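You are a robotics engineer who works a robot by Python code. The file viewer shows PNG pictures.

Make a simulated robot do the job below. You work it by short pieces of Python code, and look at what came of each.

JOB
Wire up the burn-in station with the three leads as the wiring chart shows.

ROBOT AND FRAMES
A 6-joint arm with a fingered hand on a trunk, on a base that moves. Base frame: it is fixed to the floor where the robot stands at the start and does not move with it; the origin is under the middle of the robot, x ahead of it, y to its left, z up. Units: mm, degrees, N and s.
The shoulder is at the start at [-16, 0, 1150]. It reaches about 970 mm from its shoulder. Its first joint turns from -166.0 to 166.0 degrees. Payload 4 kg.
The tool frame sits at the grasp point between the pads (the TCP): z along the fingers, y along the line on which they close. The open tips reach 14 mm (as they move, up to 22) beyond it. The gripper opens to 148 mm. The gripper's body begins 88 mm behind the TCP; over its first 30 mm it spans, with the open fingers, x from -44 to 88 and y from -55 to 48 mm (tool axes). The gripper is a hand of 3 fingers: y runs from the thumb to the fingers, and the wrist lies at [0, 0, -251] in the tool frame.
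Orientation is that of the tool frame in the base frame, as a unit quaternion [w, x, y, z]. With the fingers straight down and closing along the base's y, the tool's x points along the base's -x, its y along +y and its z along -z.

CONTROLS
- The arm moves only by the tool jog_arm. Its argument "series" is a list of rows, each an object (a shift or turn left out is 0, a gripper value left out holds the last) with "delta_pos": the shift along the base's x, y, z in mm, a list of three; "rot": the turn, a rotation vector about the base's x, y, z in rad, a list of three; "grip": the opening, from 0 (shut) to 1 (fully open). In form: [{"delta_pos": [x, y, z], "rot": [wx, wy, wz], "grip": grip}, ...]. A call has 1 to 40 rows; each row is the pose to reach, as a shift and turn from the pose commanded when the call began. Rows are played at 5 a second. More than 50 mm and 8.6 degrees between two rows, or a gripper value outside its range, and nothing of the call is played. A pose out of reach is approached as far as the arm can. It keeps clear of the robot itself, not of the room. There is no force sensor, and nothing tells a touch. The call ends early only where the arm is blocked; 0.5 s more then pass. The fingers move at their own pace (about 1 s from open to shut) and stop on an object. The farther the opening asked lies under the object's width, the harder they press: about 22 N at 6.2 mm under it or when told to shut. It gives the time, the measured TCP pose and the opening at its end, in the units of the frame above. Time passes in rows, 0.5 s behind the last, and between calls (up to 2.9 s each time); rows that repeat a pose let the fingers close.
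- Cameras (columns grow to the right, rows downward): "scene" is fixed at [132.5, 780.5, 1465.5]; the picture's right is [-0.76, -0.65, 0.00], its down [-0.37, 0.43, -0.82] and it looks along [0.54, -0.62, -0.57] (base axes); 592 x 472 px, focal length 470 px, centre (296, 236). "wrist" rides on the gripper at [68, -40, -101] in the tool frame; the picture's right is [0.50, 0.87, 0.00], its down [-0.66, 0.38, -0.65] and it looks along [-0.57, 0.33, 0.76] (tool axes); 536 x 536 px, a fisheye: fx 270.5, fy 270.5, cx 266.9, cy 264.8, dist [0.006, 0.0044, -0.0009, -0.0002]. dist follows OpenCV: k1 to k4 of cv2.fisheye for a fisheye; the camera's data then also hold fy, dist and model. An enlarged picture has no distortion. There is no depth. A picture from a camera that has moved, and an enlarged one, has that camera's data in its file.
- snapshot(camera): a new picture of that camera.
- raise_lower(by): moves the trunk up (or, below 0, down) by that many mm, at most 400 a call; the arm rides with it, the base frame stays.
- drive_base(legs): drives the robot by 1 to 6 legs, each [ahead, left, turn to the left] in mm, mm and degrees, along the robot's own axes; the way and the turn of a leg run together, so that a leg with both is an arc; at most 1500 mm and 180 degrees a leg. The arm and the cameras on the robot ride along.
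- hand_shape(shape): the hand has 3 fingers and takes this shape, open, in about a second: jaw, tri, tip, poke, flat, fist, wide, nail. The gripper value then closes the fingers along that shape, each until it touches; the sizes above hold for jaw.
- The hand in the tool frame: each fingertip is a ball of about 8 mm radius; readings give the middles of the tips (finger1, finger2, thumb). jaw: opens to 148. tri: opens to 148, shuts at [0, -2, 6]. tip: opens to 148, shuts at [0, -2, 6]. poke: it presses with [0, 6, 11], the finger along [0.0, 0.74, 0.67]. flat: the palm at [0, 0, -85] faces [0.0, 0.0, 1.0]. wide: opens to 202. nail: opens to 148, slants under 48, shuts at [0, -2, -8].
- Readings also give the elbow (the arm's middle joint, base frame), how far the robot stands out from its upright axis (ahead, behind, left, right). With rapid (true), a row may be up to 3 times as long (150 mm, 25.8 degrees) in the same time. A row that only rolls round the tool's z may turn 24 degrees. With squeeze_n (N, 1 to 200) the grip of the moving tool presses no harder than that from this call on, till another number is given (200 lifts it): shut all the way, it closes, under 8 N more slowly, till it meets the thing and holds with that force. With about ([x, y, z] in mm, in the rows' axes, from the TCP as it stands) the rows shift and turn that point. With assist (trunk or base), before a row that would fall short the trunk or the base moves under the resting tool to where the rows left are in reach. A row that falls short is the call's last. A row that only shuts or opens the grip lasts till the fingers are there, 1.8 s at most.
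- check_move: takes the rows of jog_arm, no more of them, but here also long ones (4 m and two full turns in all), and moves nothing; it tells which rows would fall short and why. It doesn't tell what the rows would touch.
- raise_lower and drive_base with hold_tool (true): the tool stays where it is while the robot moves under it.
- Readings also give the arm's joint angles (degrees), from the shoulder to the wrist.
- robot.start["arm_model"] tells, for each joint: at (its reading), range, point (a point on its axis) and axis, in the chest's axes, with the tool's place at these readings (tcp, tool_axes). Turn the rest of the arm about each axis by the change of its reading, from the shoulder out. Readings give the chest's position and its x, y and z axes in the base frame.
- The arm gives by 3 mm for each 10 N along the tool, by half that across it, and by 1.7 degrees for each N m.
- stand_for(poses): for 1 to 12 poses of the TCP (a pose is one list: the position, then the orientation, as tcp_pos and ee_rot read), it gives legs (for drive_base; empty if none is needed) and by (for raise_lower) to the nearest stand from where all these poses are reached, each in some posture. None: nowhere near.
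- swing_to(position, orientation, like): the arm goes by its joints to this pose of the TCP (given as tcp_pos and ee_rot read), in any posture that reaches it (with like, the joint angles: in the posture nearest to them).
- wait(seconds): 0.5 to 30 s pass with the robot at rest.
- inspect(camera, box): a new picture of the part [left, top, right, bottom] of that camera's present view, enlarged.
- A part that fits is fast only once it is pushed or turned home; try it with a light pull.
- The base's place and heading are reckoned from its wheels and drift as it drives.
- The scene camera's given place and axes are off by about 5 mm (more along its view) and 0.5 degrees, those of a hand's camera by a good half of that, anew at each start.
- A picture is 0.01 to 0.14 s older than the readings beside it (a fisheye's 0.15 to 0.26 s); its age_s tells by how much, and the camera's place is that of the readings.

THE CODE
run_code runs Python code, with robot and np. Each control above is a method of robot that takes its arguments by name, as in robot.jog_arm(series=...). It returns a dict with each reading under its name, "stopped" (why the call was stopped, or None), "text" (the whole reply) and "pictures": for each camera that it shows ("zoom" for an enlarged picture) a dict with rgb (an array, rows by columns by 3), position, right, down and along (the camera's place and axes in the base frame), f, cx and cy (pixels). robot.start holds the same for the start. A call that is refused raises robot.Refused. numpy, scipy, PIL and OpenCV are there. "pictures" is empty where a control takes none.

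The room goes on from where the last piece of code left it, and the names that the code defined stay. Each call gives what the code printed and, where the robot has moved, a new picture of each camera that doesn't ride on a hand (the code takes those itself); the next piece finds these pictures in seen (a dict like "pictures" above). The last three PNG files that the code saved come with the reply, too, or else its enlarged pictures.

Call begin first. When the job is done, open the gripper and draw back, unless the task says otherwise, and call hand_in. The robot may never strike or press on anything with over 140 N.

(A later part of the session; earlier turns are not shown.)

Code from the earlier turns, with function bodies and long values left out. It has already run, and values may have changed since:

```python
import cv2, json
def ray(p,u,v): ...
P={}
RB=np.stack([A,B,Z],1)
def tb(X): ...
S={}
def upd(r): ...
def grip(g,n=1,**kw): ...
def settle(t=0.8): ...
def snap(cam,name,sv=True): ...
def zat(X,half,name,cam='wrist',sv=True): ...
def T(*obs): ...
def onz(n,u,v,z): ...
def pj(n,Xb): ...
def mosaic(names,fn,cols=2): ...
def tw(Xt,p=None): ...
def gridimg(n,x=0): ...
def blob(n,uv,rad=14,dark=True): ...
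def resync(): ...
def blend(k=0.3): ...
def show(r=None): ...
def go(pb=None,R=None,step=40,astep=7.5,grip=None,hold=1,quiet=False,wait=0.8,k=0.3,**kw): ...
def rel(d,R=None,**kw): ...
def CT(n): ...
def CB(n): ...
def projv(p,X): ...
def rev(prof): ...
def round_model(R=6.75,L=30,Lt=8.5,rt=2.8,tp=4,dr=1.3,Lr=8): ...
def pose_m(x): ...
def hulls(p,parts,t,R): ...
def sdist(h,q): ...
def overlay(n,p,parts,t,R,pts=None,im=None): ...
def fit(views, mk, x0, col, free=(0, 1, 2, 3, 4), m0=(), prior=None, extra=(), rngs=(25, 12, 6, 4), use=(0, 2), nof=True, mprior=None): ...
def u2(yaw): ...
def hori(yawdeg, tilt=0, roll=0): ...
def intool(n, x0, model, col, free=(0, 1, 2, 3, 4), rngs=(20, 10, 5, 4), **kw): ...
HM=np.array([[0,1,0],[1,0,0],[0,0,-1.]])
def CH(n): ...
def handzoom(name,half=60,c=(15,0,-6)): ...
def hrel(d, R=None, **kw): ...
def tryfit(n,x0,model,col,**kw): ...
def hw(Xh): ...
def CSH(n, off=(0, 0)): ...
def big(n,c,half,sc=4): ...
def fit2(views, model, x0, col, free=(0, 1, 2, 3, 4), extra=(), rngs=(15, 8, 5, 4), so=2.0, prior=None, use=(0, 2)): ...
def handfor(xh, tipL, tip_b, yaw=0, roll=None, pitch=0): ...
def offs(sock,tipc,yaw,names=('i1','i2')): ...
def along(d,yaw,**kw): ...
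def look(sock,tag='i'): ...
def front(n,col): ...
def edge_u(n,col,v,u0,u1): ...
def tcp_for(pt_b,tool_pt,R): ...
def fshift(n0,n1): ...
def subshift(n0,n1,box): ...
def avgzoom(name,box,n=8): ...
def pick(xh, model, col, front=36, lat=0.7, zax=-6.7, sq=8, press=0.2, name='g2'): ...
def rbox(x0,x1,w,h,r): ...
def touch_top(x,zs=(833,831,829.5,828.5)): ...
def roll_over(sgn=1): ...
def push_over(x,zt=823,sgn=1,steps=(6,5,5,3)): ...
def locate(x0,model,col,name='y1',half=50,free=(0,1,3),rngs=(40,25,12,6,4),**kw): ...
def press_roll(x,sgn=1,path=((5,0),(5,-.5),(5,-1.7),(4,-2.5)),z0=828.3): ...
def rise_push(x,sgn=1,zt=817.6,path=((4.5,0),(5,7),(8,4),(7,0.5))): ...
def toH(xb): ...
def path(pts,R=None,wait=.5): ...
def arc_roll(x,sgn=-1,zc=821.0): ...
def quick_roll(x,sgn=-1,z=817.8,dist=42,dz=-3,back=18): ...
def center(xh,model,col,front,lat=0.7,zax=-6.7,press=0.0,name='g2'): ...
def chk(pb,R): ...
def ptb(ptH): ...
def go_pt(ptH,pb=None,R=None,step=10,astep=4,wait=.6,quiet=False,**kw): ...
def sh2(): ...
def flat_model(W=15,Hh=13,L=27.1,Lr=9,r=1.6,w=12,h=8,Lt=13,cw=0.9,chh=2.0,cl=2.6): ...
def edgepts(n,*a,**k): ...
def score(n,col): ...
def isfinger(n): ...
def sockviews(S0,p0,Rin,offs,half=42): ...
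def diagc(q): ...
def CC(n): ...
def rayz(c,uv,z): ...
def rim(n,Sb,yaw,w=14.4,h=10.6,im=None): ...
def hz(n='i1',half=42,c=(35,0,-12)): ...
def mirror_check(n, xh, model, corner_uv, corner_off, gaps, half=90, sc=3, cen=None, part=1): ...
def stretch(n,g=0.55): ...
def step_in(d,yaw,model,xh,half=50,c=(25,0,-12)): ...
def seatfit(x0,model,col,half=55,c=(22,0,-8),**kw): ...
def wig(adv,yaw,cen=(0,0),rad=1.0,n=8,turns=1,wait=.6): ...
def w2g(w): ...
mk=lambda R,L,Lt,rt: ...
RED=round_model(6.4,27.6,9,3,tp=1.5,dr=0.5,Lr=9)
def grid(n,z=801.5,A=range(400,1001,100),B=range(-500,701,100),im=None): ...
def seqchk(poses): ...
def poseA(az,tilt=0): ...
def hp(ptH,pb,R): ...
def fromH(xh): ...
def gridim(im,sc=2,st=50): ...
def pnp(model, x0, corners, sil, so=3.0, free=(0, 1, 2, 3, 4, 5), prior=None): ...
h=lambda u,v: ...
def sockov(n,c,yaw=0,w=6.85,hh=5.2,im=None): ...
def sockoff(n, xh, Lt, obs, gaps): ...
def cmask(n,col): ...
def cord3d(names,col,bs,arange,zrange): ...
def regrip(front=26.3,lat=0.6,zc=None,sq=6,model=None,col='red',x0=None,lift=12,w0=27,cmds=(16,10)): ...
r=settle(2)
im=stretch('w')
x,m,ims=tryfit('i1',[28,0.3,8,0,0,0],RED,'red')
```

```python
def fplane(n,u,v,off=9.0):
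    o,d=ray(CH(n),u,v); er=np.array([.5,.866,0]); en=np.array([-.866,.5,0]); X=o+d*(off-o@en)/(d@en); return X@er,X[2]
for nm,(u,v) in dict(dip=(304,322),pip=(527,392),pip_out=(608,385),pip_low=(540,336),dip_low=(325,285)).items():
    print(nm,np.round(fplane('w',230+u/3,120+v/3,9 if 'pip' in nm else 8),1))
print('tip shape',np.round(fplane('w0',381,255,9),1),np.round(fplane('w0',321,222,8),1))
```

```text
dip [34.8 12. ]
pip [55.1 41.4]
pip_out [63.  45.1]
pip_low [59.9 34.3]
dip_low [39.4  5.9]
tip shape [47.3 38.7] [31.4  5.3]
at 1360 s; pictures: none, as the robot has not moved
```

```python
ZN=799.6
def nailgrip(front,lat=0.3,sq=5,model=None,col='red',x0=None,lift=16,w0=28,zn=None):
    model=RED if model is None else model; zn=ZN if zn is None else zn
    grip(w0/148,2); settle(.5)
    handzoom('g2',55,c=(22,0,6)); x,m,ims=tryfit('g2',x0,model,col,free=(0,1,2,3),rngs=(40,20,10,5,4))
    xw=fromH(x); Rg=hori(np.degrees(xw[3])); pg=xw[:3]-RB.T@Rg@HM@[front,lat,8]; pg[2]=zn
    go(np.r_[pg[:2],max(pg[2]+2,tb(S['cp'])[2])],Rg,step=3,wait=0,quiet=True,k=0); go(pg,Rg,step=2,wait=.6,k=0)
    handzoom('g2',55,c=(22,0,6)); x,m,ims=tryfit('g2',[front,lat,8,0,0,0],model,col,free=(0,1,2,3))
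    r=grip(0,2,squeeze_n=sq); r=settle(.8); print(r['width'],r['fingertips'],tb(S['p']))
    handzoom('g2',55,c=(22,0,6)); ims.append(stretch('g2'))
    r=rel([0,0,lift],step=8,wait=.6,quiet=True); print(r['width'],r['fingertips'])
    r=settle(3); print(r['width'],r['fingertips']); hz('i1',55,(22,0,6)); ims.append(stretch('i1'))
    zat(ptb([18,0,8]),22,'s1','scene',False); ims.append(P['s1']['rgb'])
    mosaic(ims,'m.png',2)
rel([0,0,-14.5],step=4,wait=0,quiet=True)
nailgrip(36.5,x0=[29,0.3,6.5,0,0,0])
```

```text
fit pos [28.88  0.53  6.75] ypr [-0.75  0.    0.  ] m [] n [116] mad 0.49 sd [0.12 0.14 0.18 0.15]
t 1365.4 tcp [671.71 380.91 800.7 ] err [ 0.31 -0.71  1.1 ] rot err [ 0.06  0.22 -0.16] y [-0.26 -0.97 -0.  ] z [-0.  0. -1.] w 27.6 stop None J [-37.7, 72.7, 0.0, 43.7, -3.9, 59.1, 144.8]
fit pos [36.6   0.03  7.57] ypr [0.83 0.   0.  ] m [] n [132] mad 0.55 sd [0.14 0.13 0.17 0.14]
1.1 [[11.0, 8.0, -7.9], [-10.5, 5.7, -8.9], [-0.1, -4.5, -8.0]] [671.69 380.81 800.7 ]
1.0 [[11.0, 8.0, -7.9], [-10.5, 5.7, -8.9], [-0.1, -4.5, -8.0]]
1.0 [[11.0, 8.0, -7.9], [-10.5, 5.7, -8.9], [-0.1, -4.5, -8.0]]
at 1372 s; pictures: scene, m.png
```

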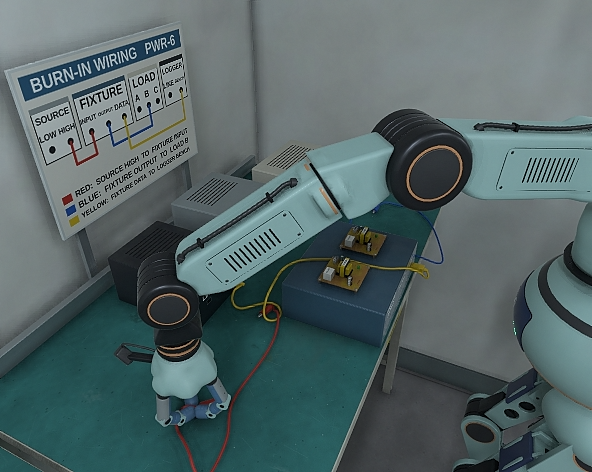

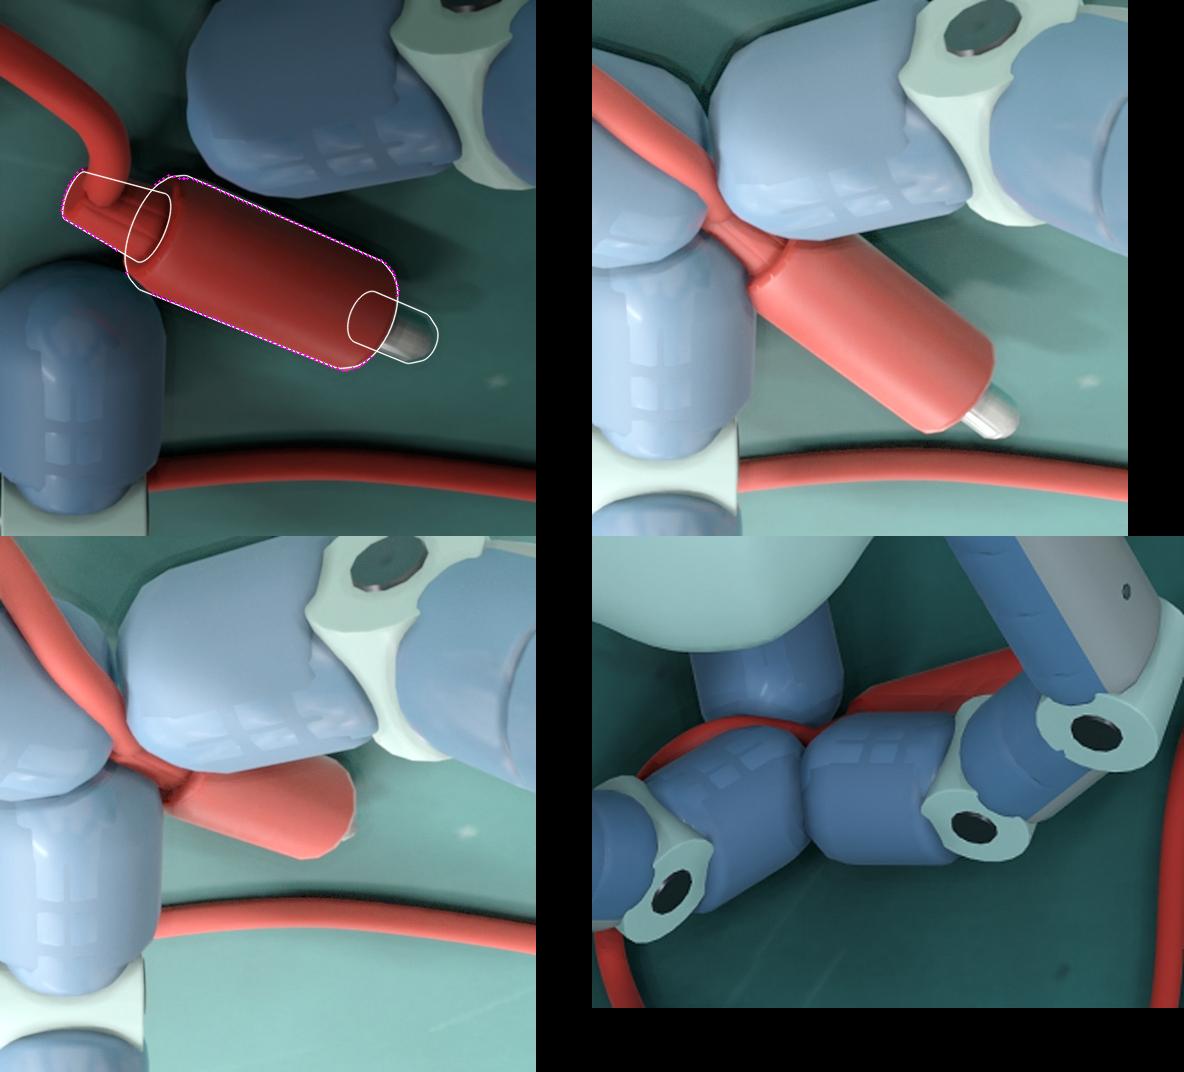

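```python
rel([0,0,-13.5],step=4,wait=0,quiet=True)
grip(14/148,1); 
nailgrip(29,x0=[39,-4,5.5,-0.2,0,0],w0=30)
```

```text
fit pos [38.23  3.13  5.96] ypr [0.21 0.   0.  ] m [] n [118] mad 0.29 sd [0.13 0.12 0.17 0.13]
t 1378.2 tcp [671.36 372.06 800.2 ] err [-0.33  0.06  0.6 ] rot err [0.09 0.33 0.09] y [-0.25 -0.97 -0.  ] z [-0.01  0.   -1.  ] w 29.1 stop None J [-37.1, 71.2, 0.0, 46.9, -3.9, 57.5, 143.9]
fit pos [29.23  0.65  8.19] ypr [-0.31  0.    0.  ] m [] n [130] mad 0.51 sd [0.11 0.12 0.16 0.15]
10.8 [[12.4, 5.7, -8.1], [-12.6, 5.1, -7.7], [0.1, -11.8, -9.1]] [671.43 371.94 800.1 ]
10.8 [[12.4, 5.7, -8.1], [-12.6, 5.1, -7.7], [0.1, -11.8, -9.1]]
10.8 [[12.4, 5.7, -8.1], [-12.6, 5.1, -7.7], [0.1, -11.8, -9.1]]
at 1384 s; pictures: scene, m.png
```

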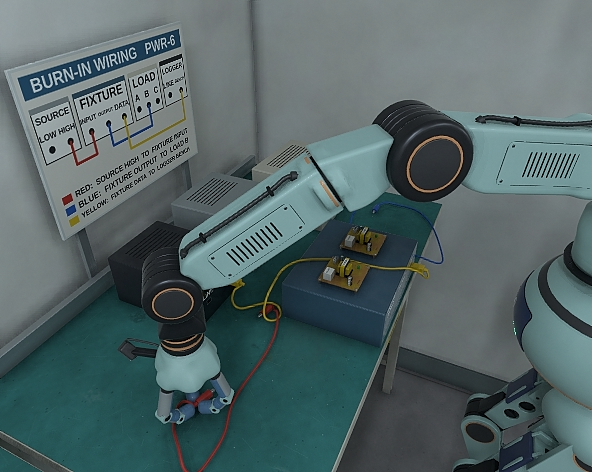

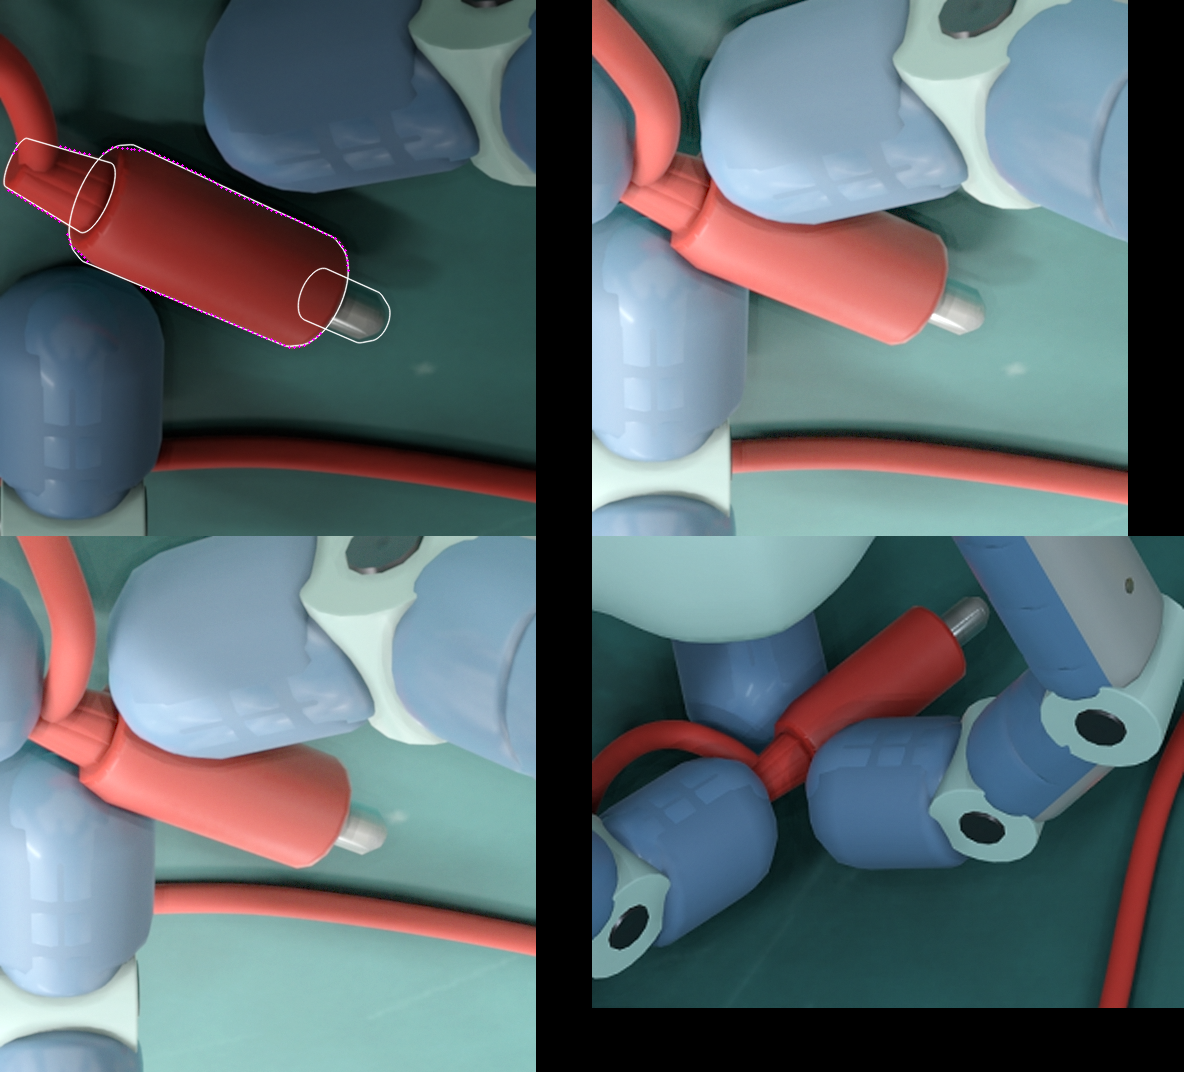

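```python
RED=round_model(6.4,27.6,8.6,2.7,tp=2.5,dr=0.8,Lr=9)
RED[0]=rev([(0,6.1),(-.3,6.4),(-25.2,6.4),(-27.2,5.6),(-27.6,5.0)])
x,ims=fit2(['i1','s1'],RED,[31,0.5,6.5,0,0.07,0],'red',rngs=(15,8,5,4)); xhR=x.copy(); mosaic(ims,'m.png',2)
go([672,350,880],hori(-100),step=10,wait=0,quiet=True)
go([680,220,970],hori(-80),step=12,wait=.5,quiet=True); print(S['r']['fingertips'])
go([690,60,1010],hori(-40),step=12,wait=.6); print(S['r']['fingertips'])
```

```text
fit pos [30.17  0.05  4.55] ypr [0.14 4.27 0.  ] off [1.43 2.43] n [65, 48] mad 0.29 sd [0.11 0.1  0.13 0.08 0.1 ]
[[12.4, 5.7, -8.1], [-12.6, 5.1, -7.7], [0.1, -11.8, -9.1]]
t 1393.7 tcp [ 688.23   58.67 1010.3 ] err [-1.77 -1.33  0.3 ] rot err [ 0.01  0.36 -0.34] y [ 0.76 -0.65 -0.  ] z [-0.01  0.   -1.  ] w 10.7 stop None J [-10.9, 32.3, 0.0, 86.0, -1.4, 56.3, 52.2]
[[12.4, 5.7, -8.1], [-12.6, 5.1, -7.7], [0.1, -11.8, -9.1]]
at 1394 s; pictures: scene, m.png
```

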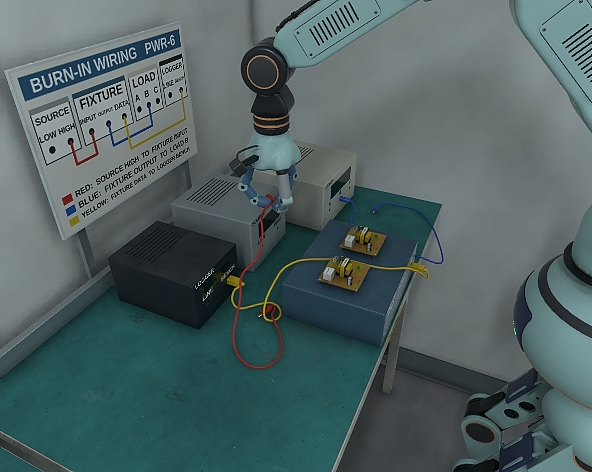

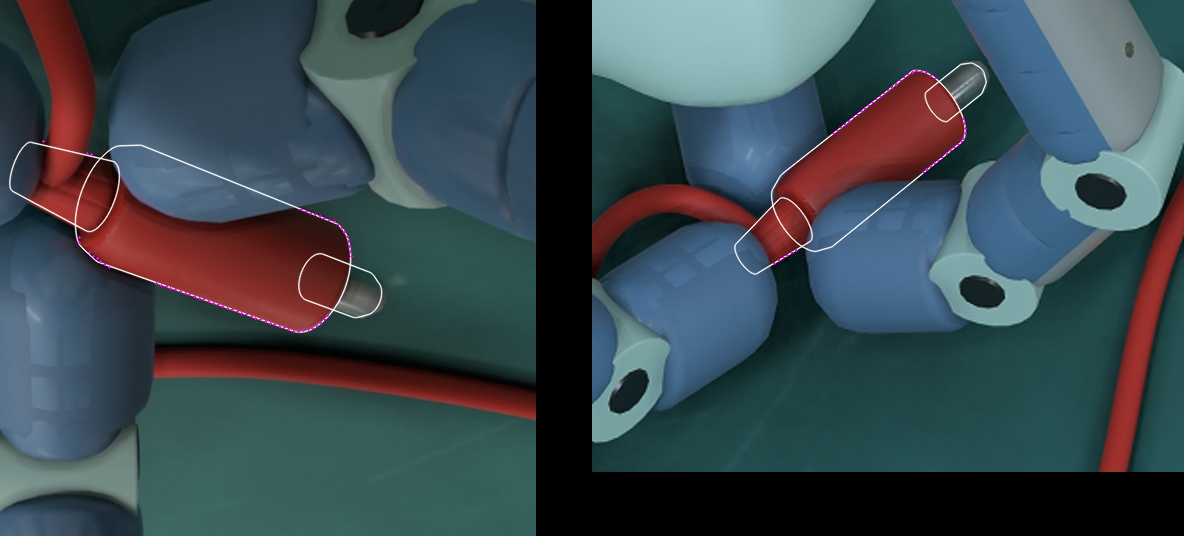

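```python
yawS=1.2; SH=np.array([766,-99.5,846.]); ims=[]
go([705,-60,985],hori(-10),step=12,wait=0,quiet=True)
for n,p in [('k1',[712,-70,930]),('k2',[716,-75,880]),('k3',[716,-40,880])]:
    go(p,hori(yawS,3),step=8,wait=.8); zat(SH,30,n,sv=False); ims.append(stretch(n))
print(S['r']['fingertips'])
zat([700,-40,880],60,'s1','scene',False); ims.append(P['s1']['rgb'])
mosaic(ims,'m.png',2)
```

```text
t 1399.2 tcp [711.21 -70.15 930.8 ] err [-0.79 -0.15  0.8 ] rot err [ 0.   -0.28  0.05] y [1.   0.02 0.06] z [ 0.06  0.   -1.  ] w 10.7 stop None J [2.6, 38.6, 0.0, 89.2, 0.6, 43.2, -3.9]
t 1401.8 tcp [716.58 -75.02 880.6 ] err [ 0.58 -0.02  0.6 ] rot err [-0.07 -0.19  0.04] y [1.   0.02 0.06] z [ 0.06 -0.   -1.  ] w 10.7 stop None J [3.0, 44.1, 0.0, 88.0, 0.7, 38.8, -4.5]
t 1404.1 tcp [716.53 -39.64 879.7 ] err [ 0.53  0.36 -0.3 ] rot err [-0.23 -0.17  0.04] y [1.   0.02 0.06] z [ 0.06 -0.   -1.  ] w 10.7 stop None J [-0.5, 44.1, 0.0, 88.3, -0.2, 38.6, -0.3]
[[12.4, 5.7, -8.1], [-12.6, 5.1, -7.7], [0.1, -11.8, -9.1]]
at 1404 s; pictures: scene, m.png
```

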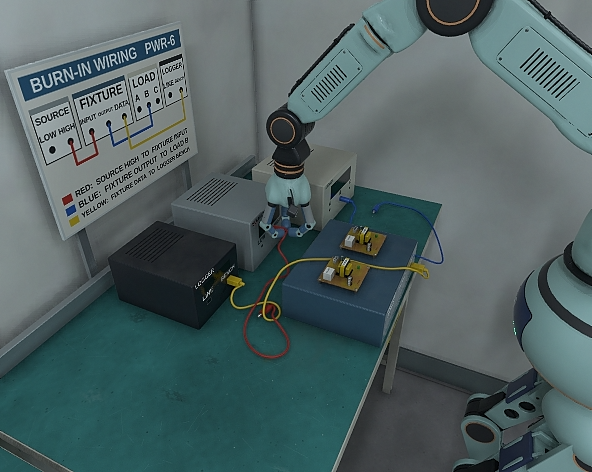

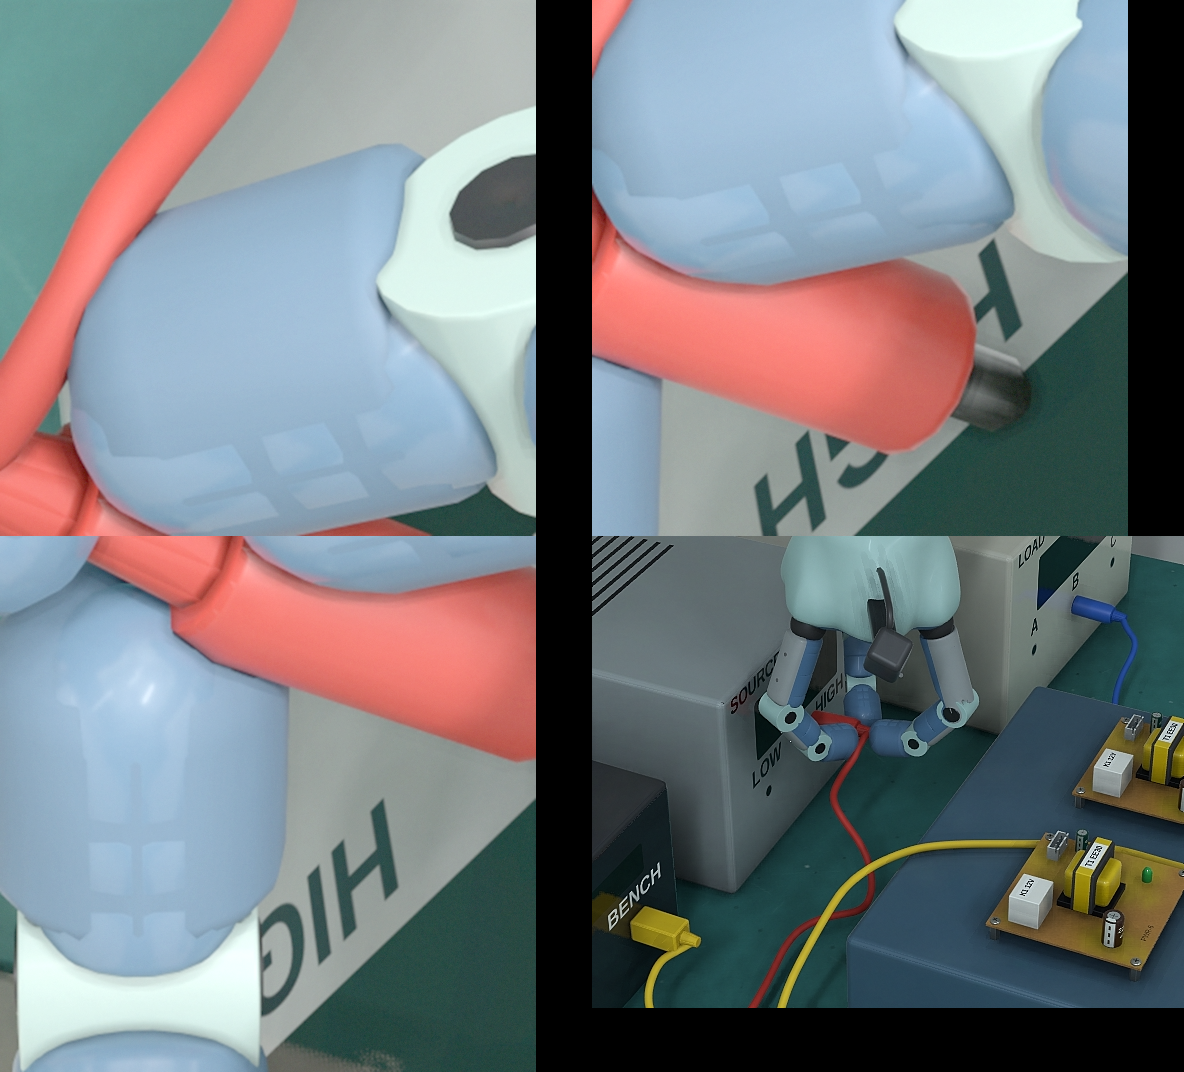

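```python
tipR=pose_m(xhR)[0]+pose_m(xhR)[1]@[8.6,0,0]; print(tipR); ims=[]
for n,p in [('k1',[753,-72,846]),('k2',[754,-95,846]),('k3',[746,-95,838])]:
    go_pt(tipR,p,hori(yawS,5),step=6,wait=.8); zat(SH,26,n,sv=False); ims.append(stretch(n))
zat([720,-80,860],45,'s1','scene',False); ims.append(P['s1']['rgb'])
mosaic(ims,'m.png',2)
```

```text
[38.75  0.07  3.91]
t 1407.0 tcp [715.07 -72.3  839.8 ] err [0.32 0.57 1.07] rot err [ 0.07  0.64 -0.02] y [1.   0.02 0.08] z [ 0.08  0.   -1.  ] w 10.4 stop None J [2.9, 47.9, 0.0, 89.1, 1.3, 32.8, -4.8]
t 1408.9 tcp [715.71 -94.02 838.1 ] err [-0.04  1.85 -0.63] rot err [ 0.21  0.46 -0.01] y [1.   0.02 0.08] z [ 0.08  0.01 -1.  ] w 10.4 stop None J [5.2, 48.1, 0.0, 88.7, 2.2, 32.8, -7.9]
t 1410.8 tcp [710.61 -96.2  833.2 ] err [ 2.86 -0.32  2.47] rot err [-0.08  0.83  0.04] y [1.   0.02 0.07] z [ 0.07  0.   -1.  ] w 4.4 stop None J [5.1, 48.4, 0.0, 89.3, 1.6, 32.4, -7.3]
at 1411 s; pictures: scene, m.png
```

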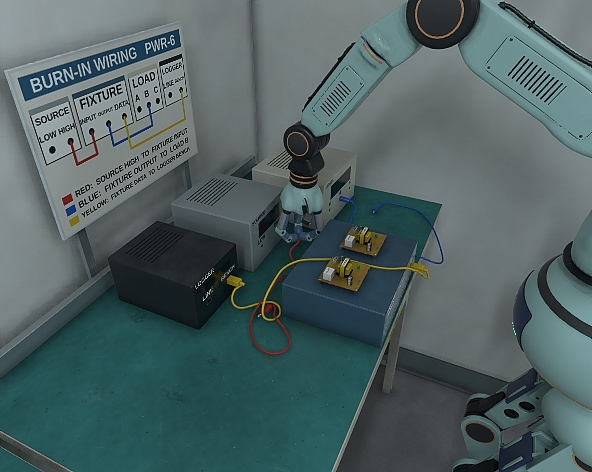

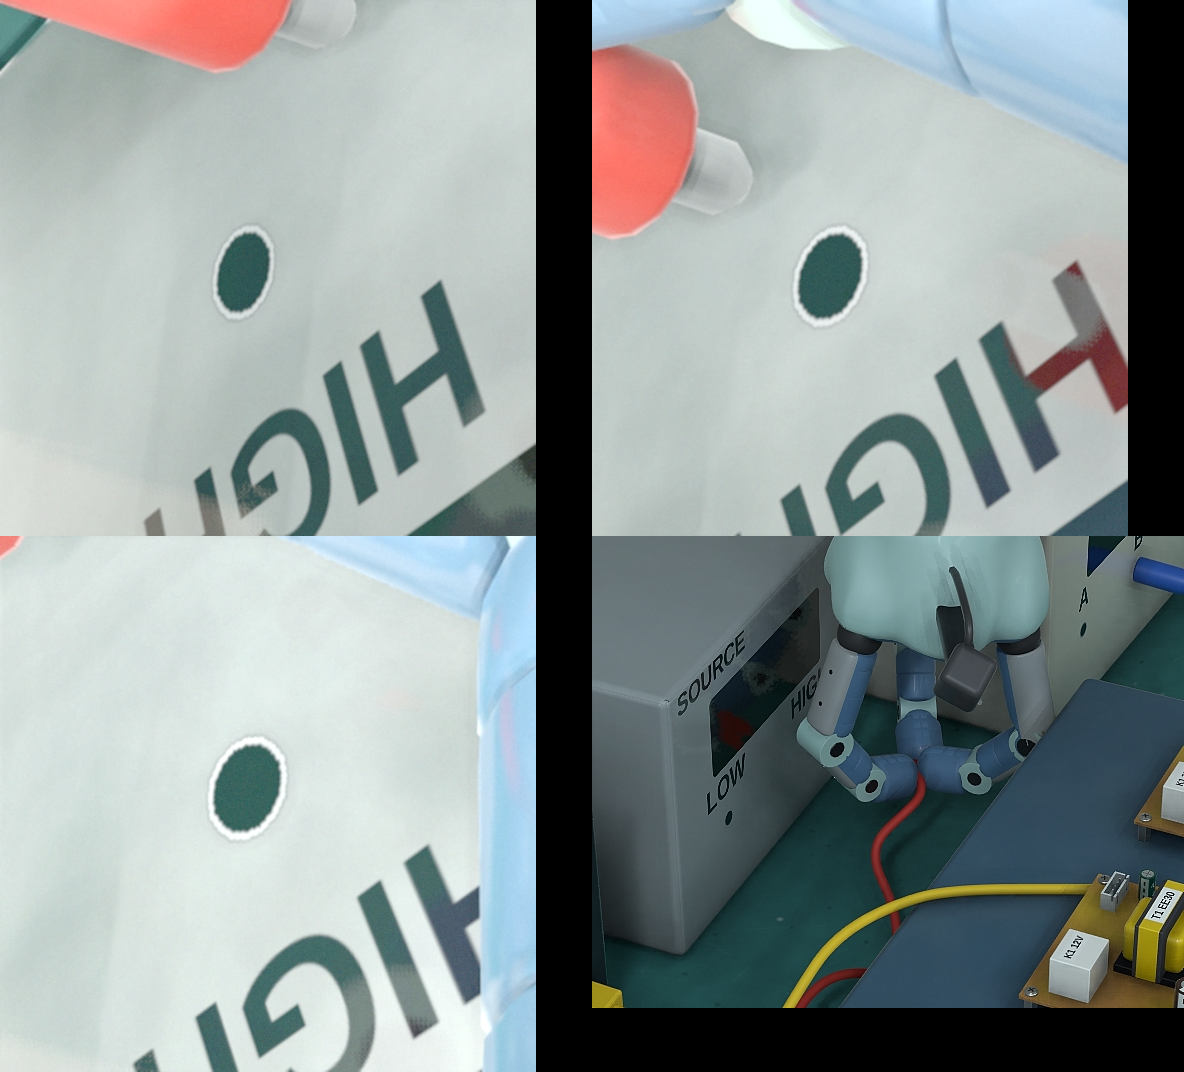

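```python
r=rel([10,0,6],step=3,wait=.7); print(r['fingertips'])
hz('i1',55,(24,0,0)); zat([745,-95,840],26,'s1','scene',False)
print(T(('k1',244,272),('k2',239,276),('k3',248,252)), [onz(n,u,v,846) for n,u,v in [('k1',244,272),('k2',239,276),('k3',248,252)]])
mosaic([stretch('i1'),stretch('s1')],'m.png',2)
```

```text
t 1412.6 tcp [718.33 -96.12 836.9 ] err [ 0.58 -0.25  0.17] rot err [-0.09  0.09 -0.03] y [1.   0.02 0.09] z [ 0.09  0.   -1.  ] w 5.0 stop None J [5.1, 48.4, 0.0, 88.6, 1.7, 32.2, -7.4]
[[11.6, 5.6, -7.7], [-8.4, 3.1, -9.1], [-0.1, -7.7, -10.3]]
(array([763.78, -97.01, 846.94]), [0.29, 0.59, 0.87]) [array([765.13, -98.4 , 846.  ]), array([765.24, -98.51, 846.  ]), array([764.13, -96.67, 846.  ])]
at 1413 s; pictures: scene, m.png
```

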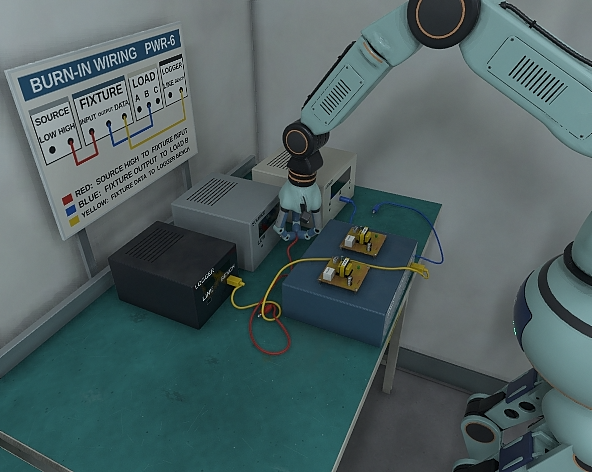

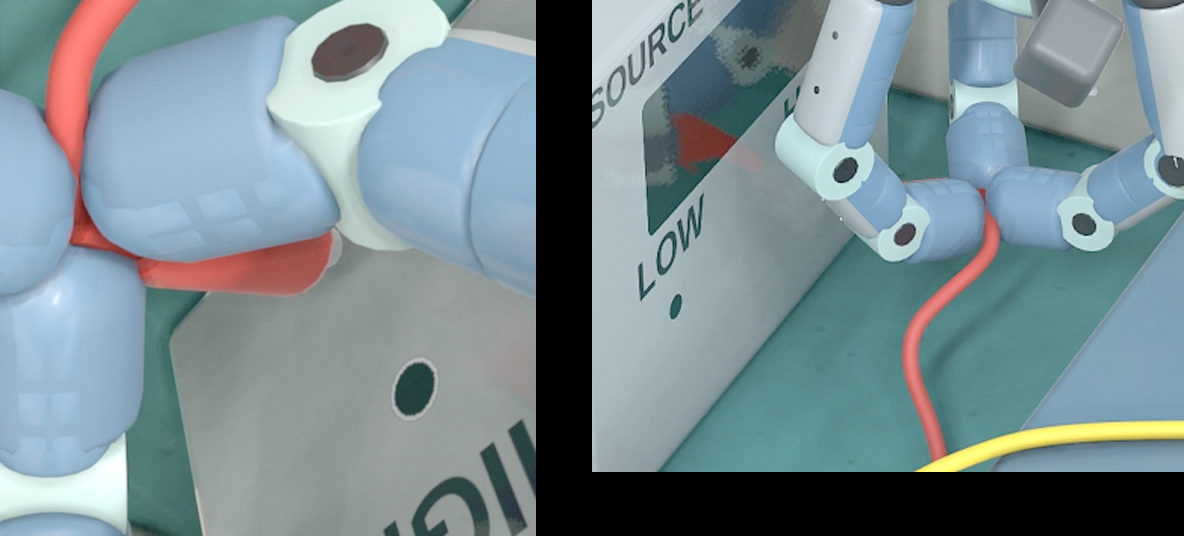

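```python
SH=np.array([765.2,-98.4,846.])
go([718,-96,900],hori(yawS,2),step=8,wait=0,quiet=True)
go([720,-90,975],hori(yawS,0),step=8,wait=.4,quiet=True); print(S['r']['fingertips'])
go([800,-70,972],hori(-20,0),step=8,wait=.6); print(S['r']['fingertips'])
snap('wrist','w',False); zat([800,-60,940],45,'s1','scene',False)
mosaic([stretch('w'),P['s1']['rgb']],'m.png',2)
```

```text
Traceback (most recent call last):
  File "code215", line 4, in <module>
    go([720,-90,975],hori(yawS,0),step=8,wait=.4,quiet=True); print(S['r']['fingertips'])
    ~~^^^^^^^^^^^^^^^^^^^^^^^^^^^^^^^^^^^^^^^^^^^^^^^^^^^^^^
  File "code23", line 17, in go
    if wait: r=settle(wait); r['stopped']=st
               ~~~~~~^^^^^^
  File "code13", line 4, in settle
    return upd(robot.wait(seconds=t))
               ~~~~~~~~~~^^^^^^^^^^^
Refused: 0.4 is not a number from 0.5 to 30
at 1417 s; pictures: scene
```

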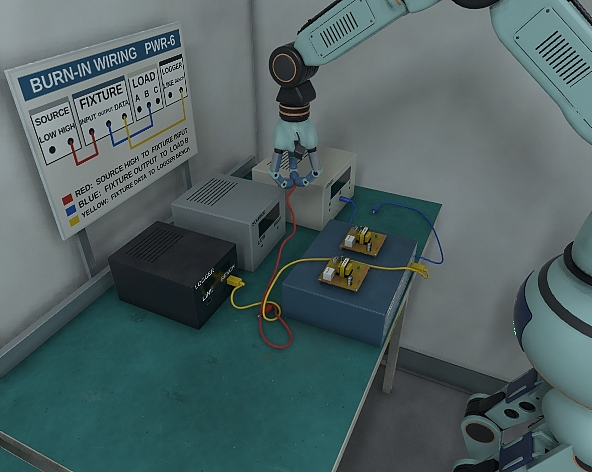

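```python
print(S['r']['fingertips'])
go([815,-50,972],hori(-30,0),step=8,wait=.6); print(S['r']['fingertips'])
snap('wrist','w',False); zat([800,-50,940],45,'s1','scene',False)
mosaic([stretch('w'),P['s1']['rgb']],'m.png',2)
```

```text
[[11.6, 5.6, -7.7], [-8.4, 3.1, -9.1], [-0.1, -7.7, -10.3]]
t 1420.8 tcp [813.5  -49.76 972.2 ] err [-1.5   0.24  0.2 ] rot err [0.21 0.09 0.19] y [ 0.87 -0.5  -0.  ] z [-0.  0. -1.] w 4.7 stop None J [0.5, 54.3, 0.0, 49.6, 0.2, 70.3, 29.4]
[[10.1, 4.9, -8.2], [-8.4, 3.1, -9.1], [-0.1, -7.7, -10.3]]
at 1421 s; pictures: scene, m.png
```

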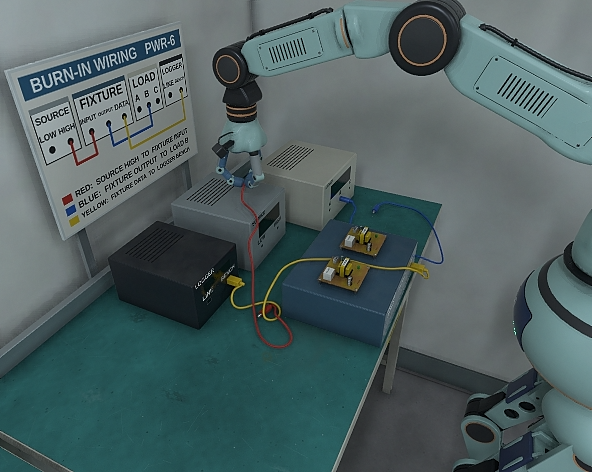

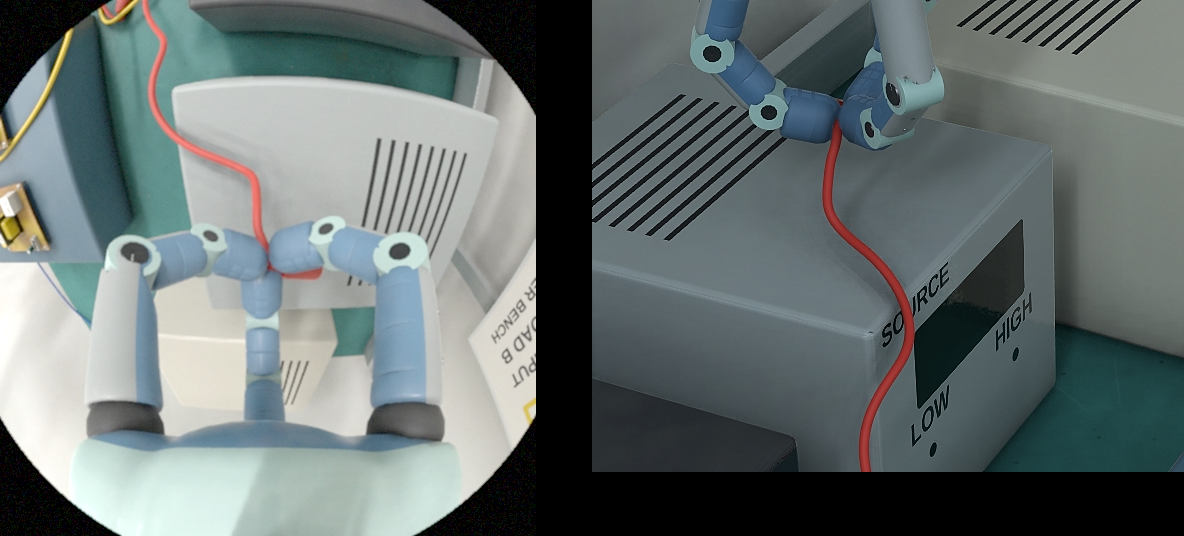

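```python
snap('scene','sc'); snap('wrist','wr'); zat(ptb([18,0,0]),70,'s1','scene',True)
print(tb(S['p']))
```

```text
[813.5  -49.76 972.2 ]
at 1421 s; pictures: sc.png, wr.png, s1.png
```

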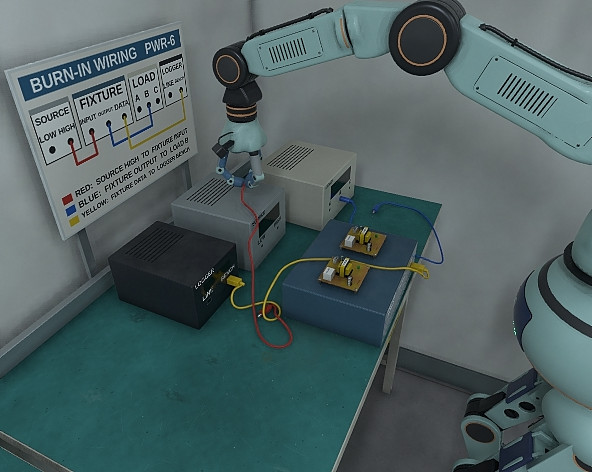

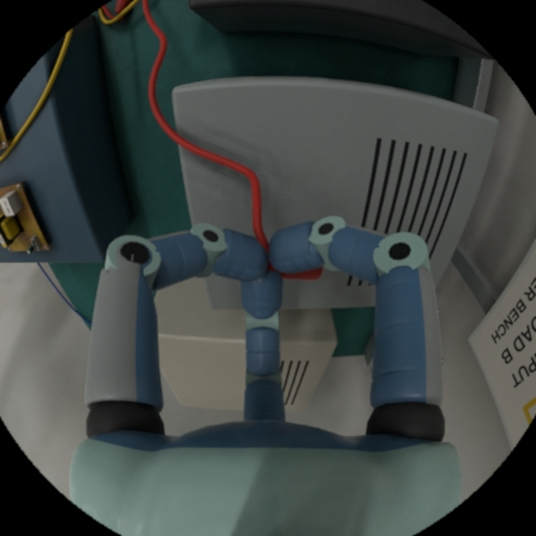

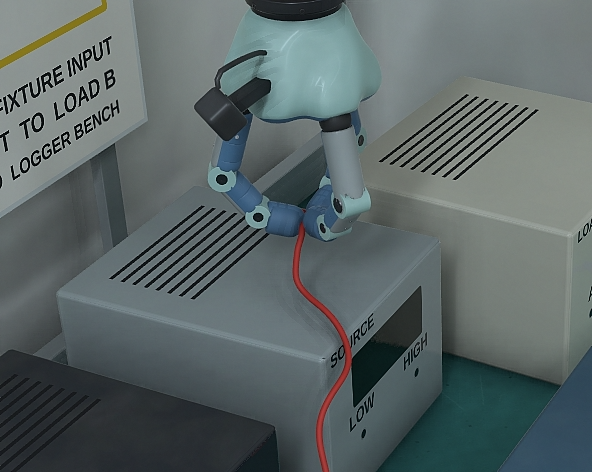

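```python
hz('i1',55,(18,0,0)); 
mosaic([stretch('i1')],'m.png',1)
```

```text
at 1421 s; pictures: m.png
```

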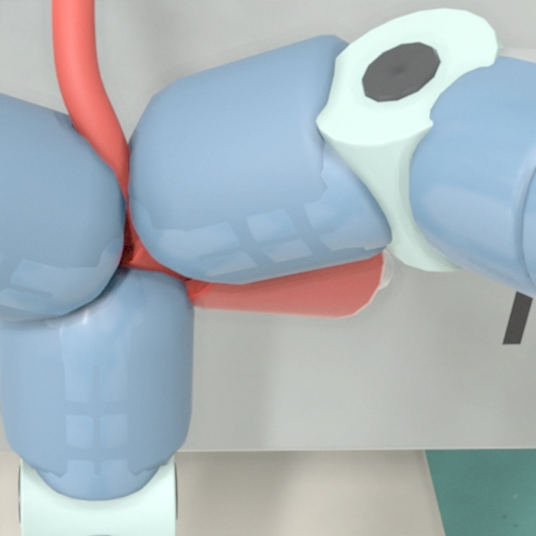

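```python
for z in [955,945,939,936]:
    r=go([815,-50,z],step=4,wait=.6,quiet=True,k=0); print(z,tb(S['p'])-tb(S['cp']),r['width'],r['fingertips'])
hz('i1',60,(18,0,0)); zat(ptb([18,0,0]),35,'s1','scene',False)
mosaic([stretch('i1'),'s1'],'m.png',2)
```

```text
955 [ 0.05  0.21 -0.9 ] 4.7 [[10.1, 4.9, -8.2], [-8.4, 3.1, -9.1], [-0.1, -7.7, -10.3]]
945 [-0.02  1.06  0.  ] 4.7 [[10.1, 4.9, -8.2], [-8.4, 3.1, -9.1], [-0.1, -7.7, -10.3]]
939 [ 1.37 -0.27 -0.8 ] 4.6 [[10.1, 4.9, -8.2], [-7.9, 2.7, -8.6], [-0.1, -7.7, -10.3]]
936 [-0.79 -0.17 -0.4 ] 4.6 [[10.1, 4.9, -8.2], [-7.9, 2.7, -8.6], [-0.1, -7.7, -10.3]]
at 1427 s; pictures: scene, m.png
```

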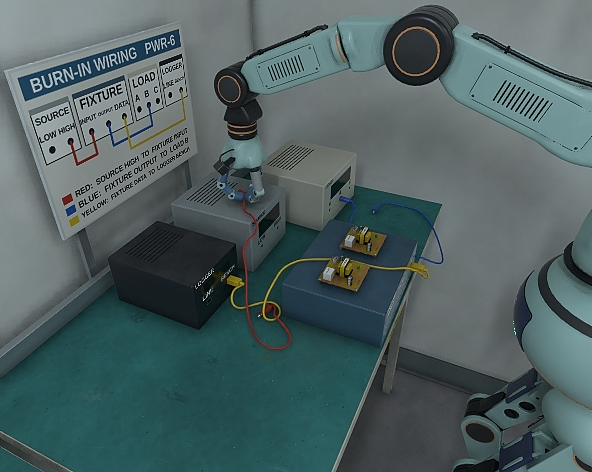

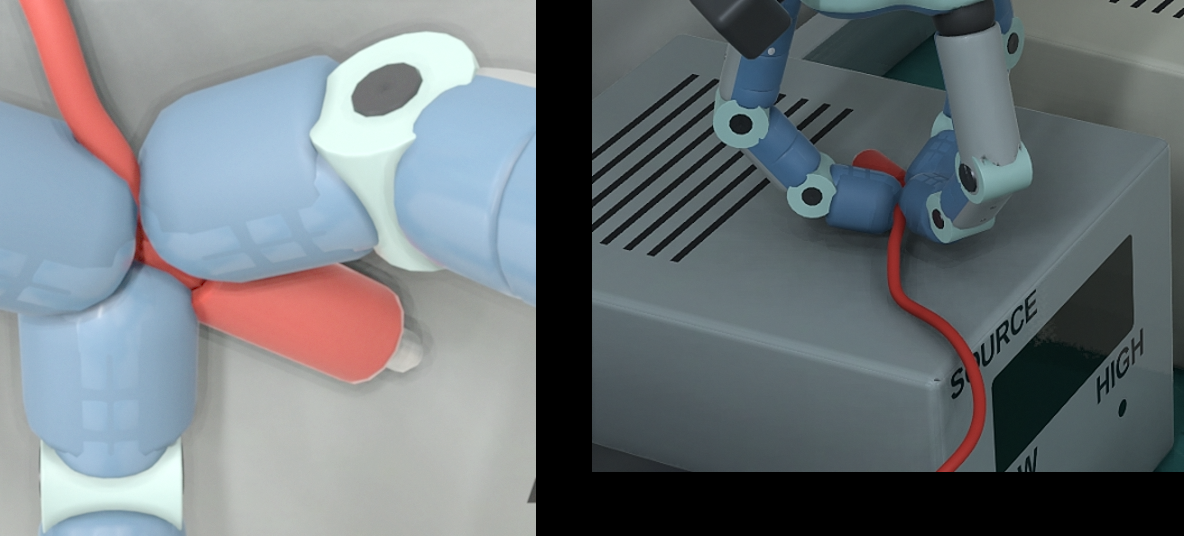

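```python
for z in [934,932.5,931]:
    r=go([815,-50,z],step=2,wait=.6,quiet=True,k=0); print(z,tb(S['p'])-tb(S['cp']),r['width'],r['fingertips'])
hz('i1',60,(18,0,0)); 
x,m,ims=tryfit('i1',[36,-12,6,-0.4,0,0],RED,'red',free=(0,1,2,3),rngs=(40,20,10,5,4))
mosaic([stretch('i1')]+ims,'m.png',2)
```

```text
934 [ 0.42  0.42 -0.1 ] 4.6 [[10.1, 4.9, -8.2], [-7.9, 2.7, -8.6], [-0.1, -7.7, -10.3]]
932.5 [ 0.71  1.06 -1.3 ] 4.6 [[10.1, 4.9, -8.2], [-7.9, 2.7, -8.6], [-0.1, -7.7, -10.3]]
931 [-0.58  0.91  0.7 ] 4.6 [[10.1, 4.9, -8.2], [-7.9, 2.7, -8.6], [-0.1, -7.7, -10.3]]
fit pos [35.05 -1.77  6.95] ypr [-6.65  0.    0.  ] m [] n [71] mad 0.14 sd [0.25 0.21 0.28 0.19]
at 1430 s; pictures: scene, m.png
```

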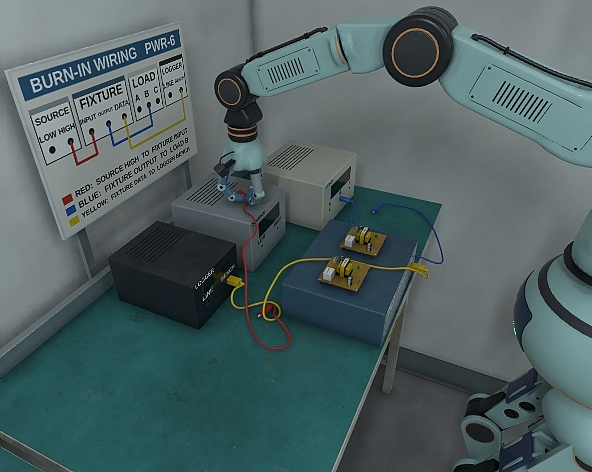

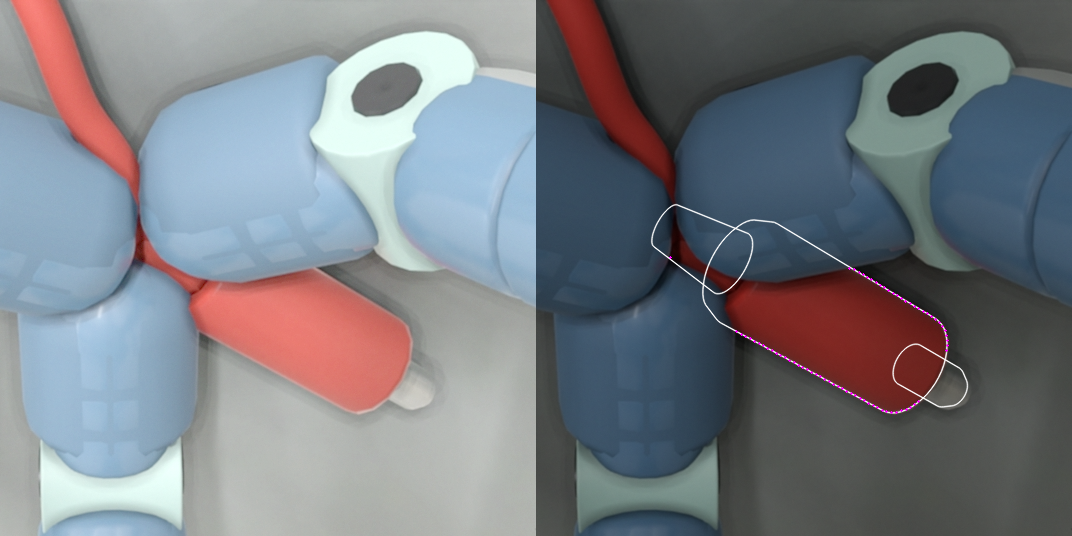

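```python
grip(14/148,2); settle(.5); grip(28/148,2); r=settle(1.5); print(r['width'],r['fingertips'])
hz('i1',60,(18,0,4)); 
x,m,ims=tryfit('i1',[35,-1.8,7,-0.11,0,0],RED,'red',free=(0,1,2,3),rngs=(40,20,10,5,4))
mosaic([stretch('i1')]+ims,'m.png',2)
```

```text
26.2 [[18.9, 11.0, -8.2], [-19.5, 10.7, -8.4], [-0.1, -22.0, -8.7]]
fit pos [37.24 -0.56  6.61] ypr [-1.94  0.    0.  ] m [] n [129] mad 0.43 sd [0.13 0.13 0.17 0.13]
at 1434 s; pictures: scene, m.png
```

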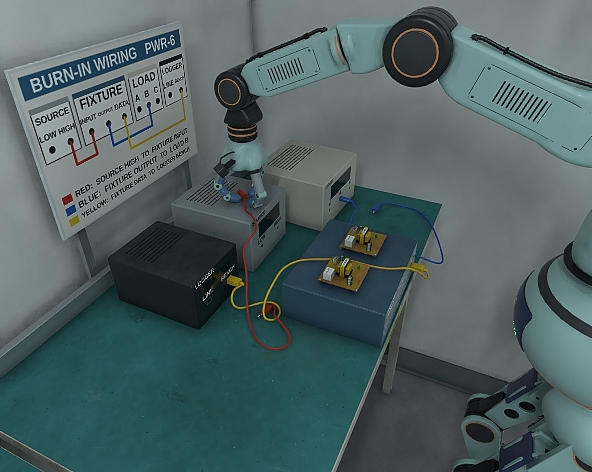

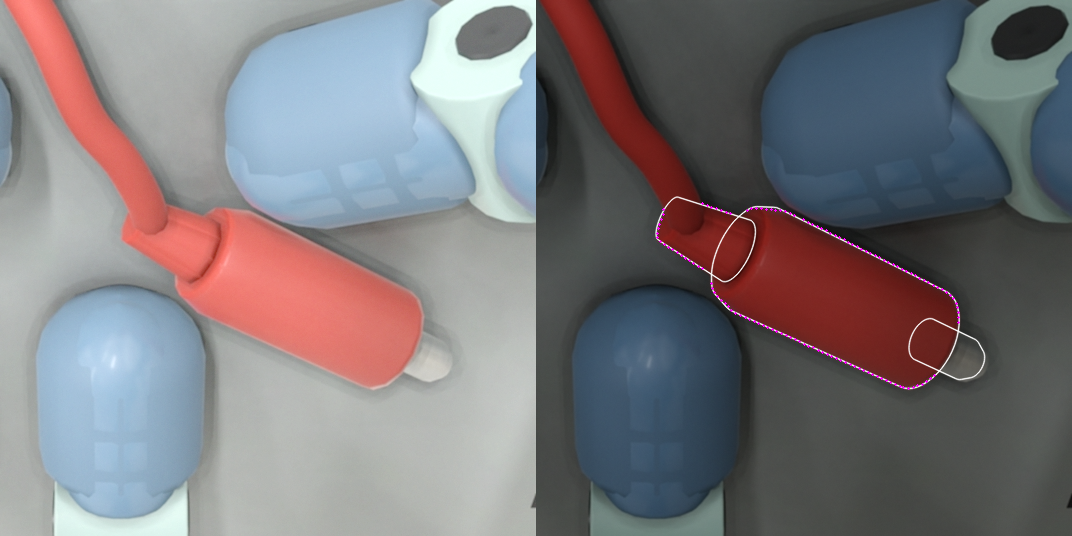

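```python
nailgrip(29,x0=list(x),zn=929.7)
x,m,ims=tryfit('i1',[30.2,0,4.5,0,0.07,0],RED,'red',free=(0,1,2,3,4))
```

```text
fit pos [37.23 -0.5   6.72] ypr [-1.94  0.    0.  ] m [] n [143] mad 0.46 sd [0.12 0.12 0.16 0.11]
t 1437.6 tcp [822.79 -53.98 929.6 ] err [ 0.57 -0.02 -0.1 ] rot err [ 0.    0.   -0.06] y [ 0.85 -0.53  0.  ] z [ 0.  0. -1.] w 26.6 stop None J [0.8, 59.3, 0.0, 46.7, 0.2, 68.3, 31.4]
fit pos [28.64  0.37  7.52] ypr [0.39 0.   0.  ] m [] n [125] mad 0.39 sd [0.11 0.12 0.16 0.12]
9.7 [[10.9, 5.3, -7.9], [-13.2, 5.9, -8.9], [-0.2, -10.7, -9.9]] [822.89 -54.01 929.4 ]
9.8 [[12.5, 5.6, -8.1], [-13.2, 5.9, -8.9], [-0.2, -10.7, -9.9]]
9.8 [[12.5, 5.6, -8.1], [-13.2, 5.9, -8.9], [-0.2, -10.7, -9.9]]
fit pos [30.54  2.06  6.94] ypr [2.52 5.24 0.  ] m [] n [61] mad 0.09 sd [0.28 0.24 0.32 1.83 2.01]
at 1444 s; pictures: scene, m.png
```

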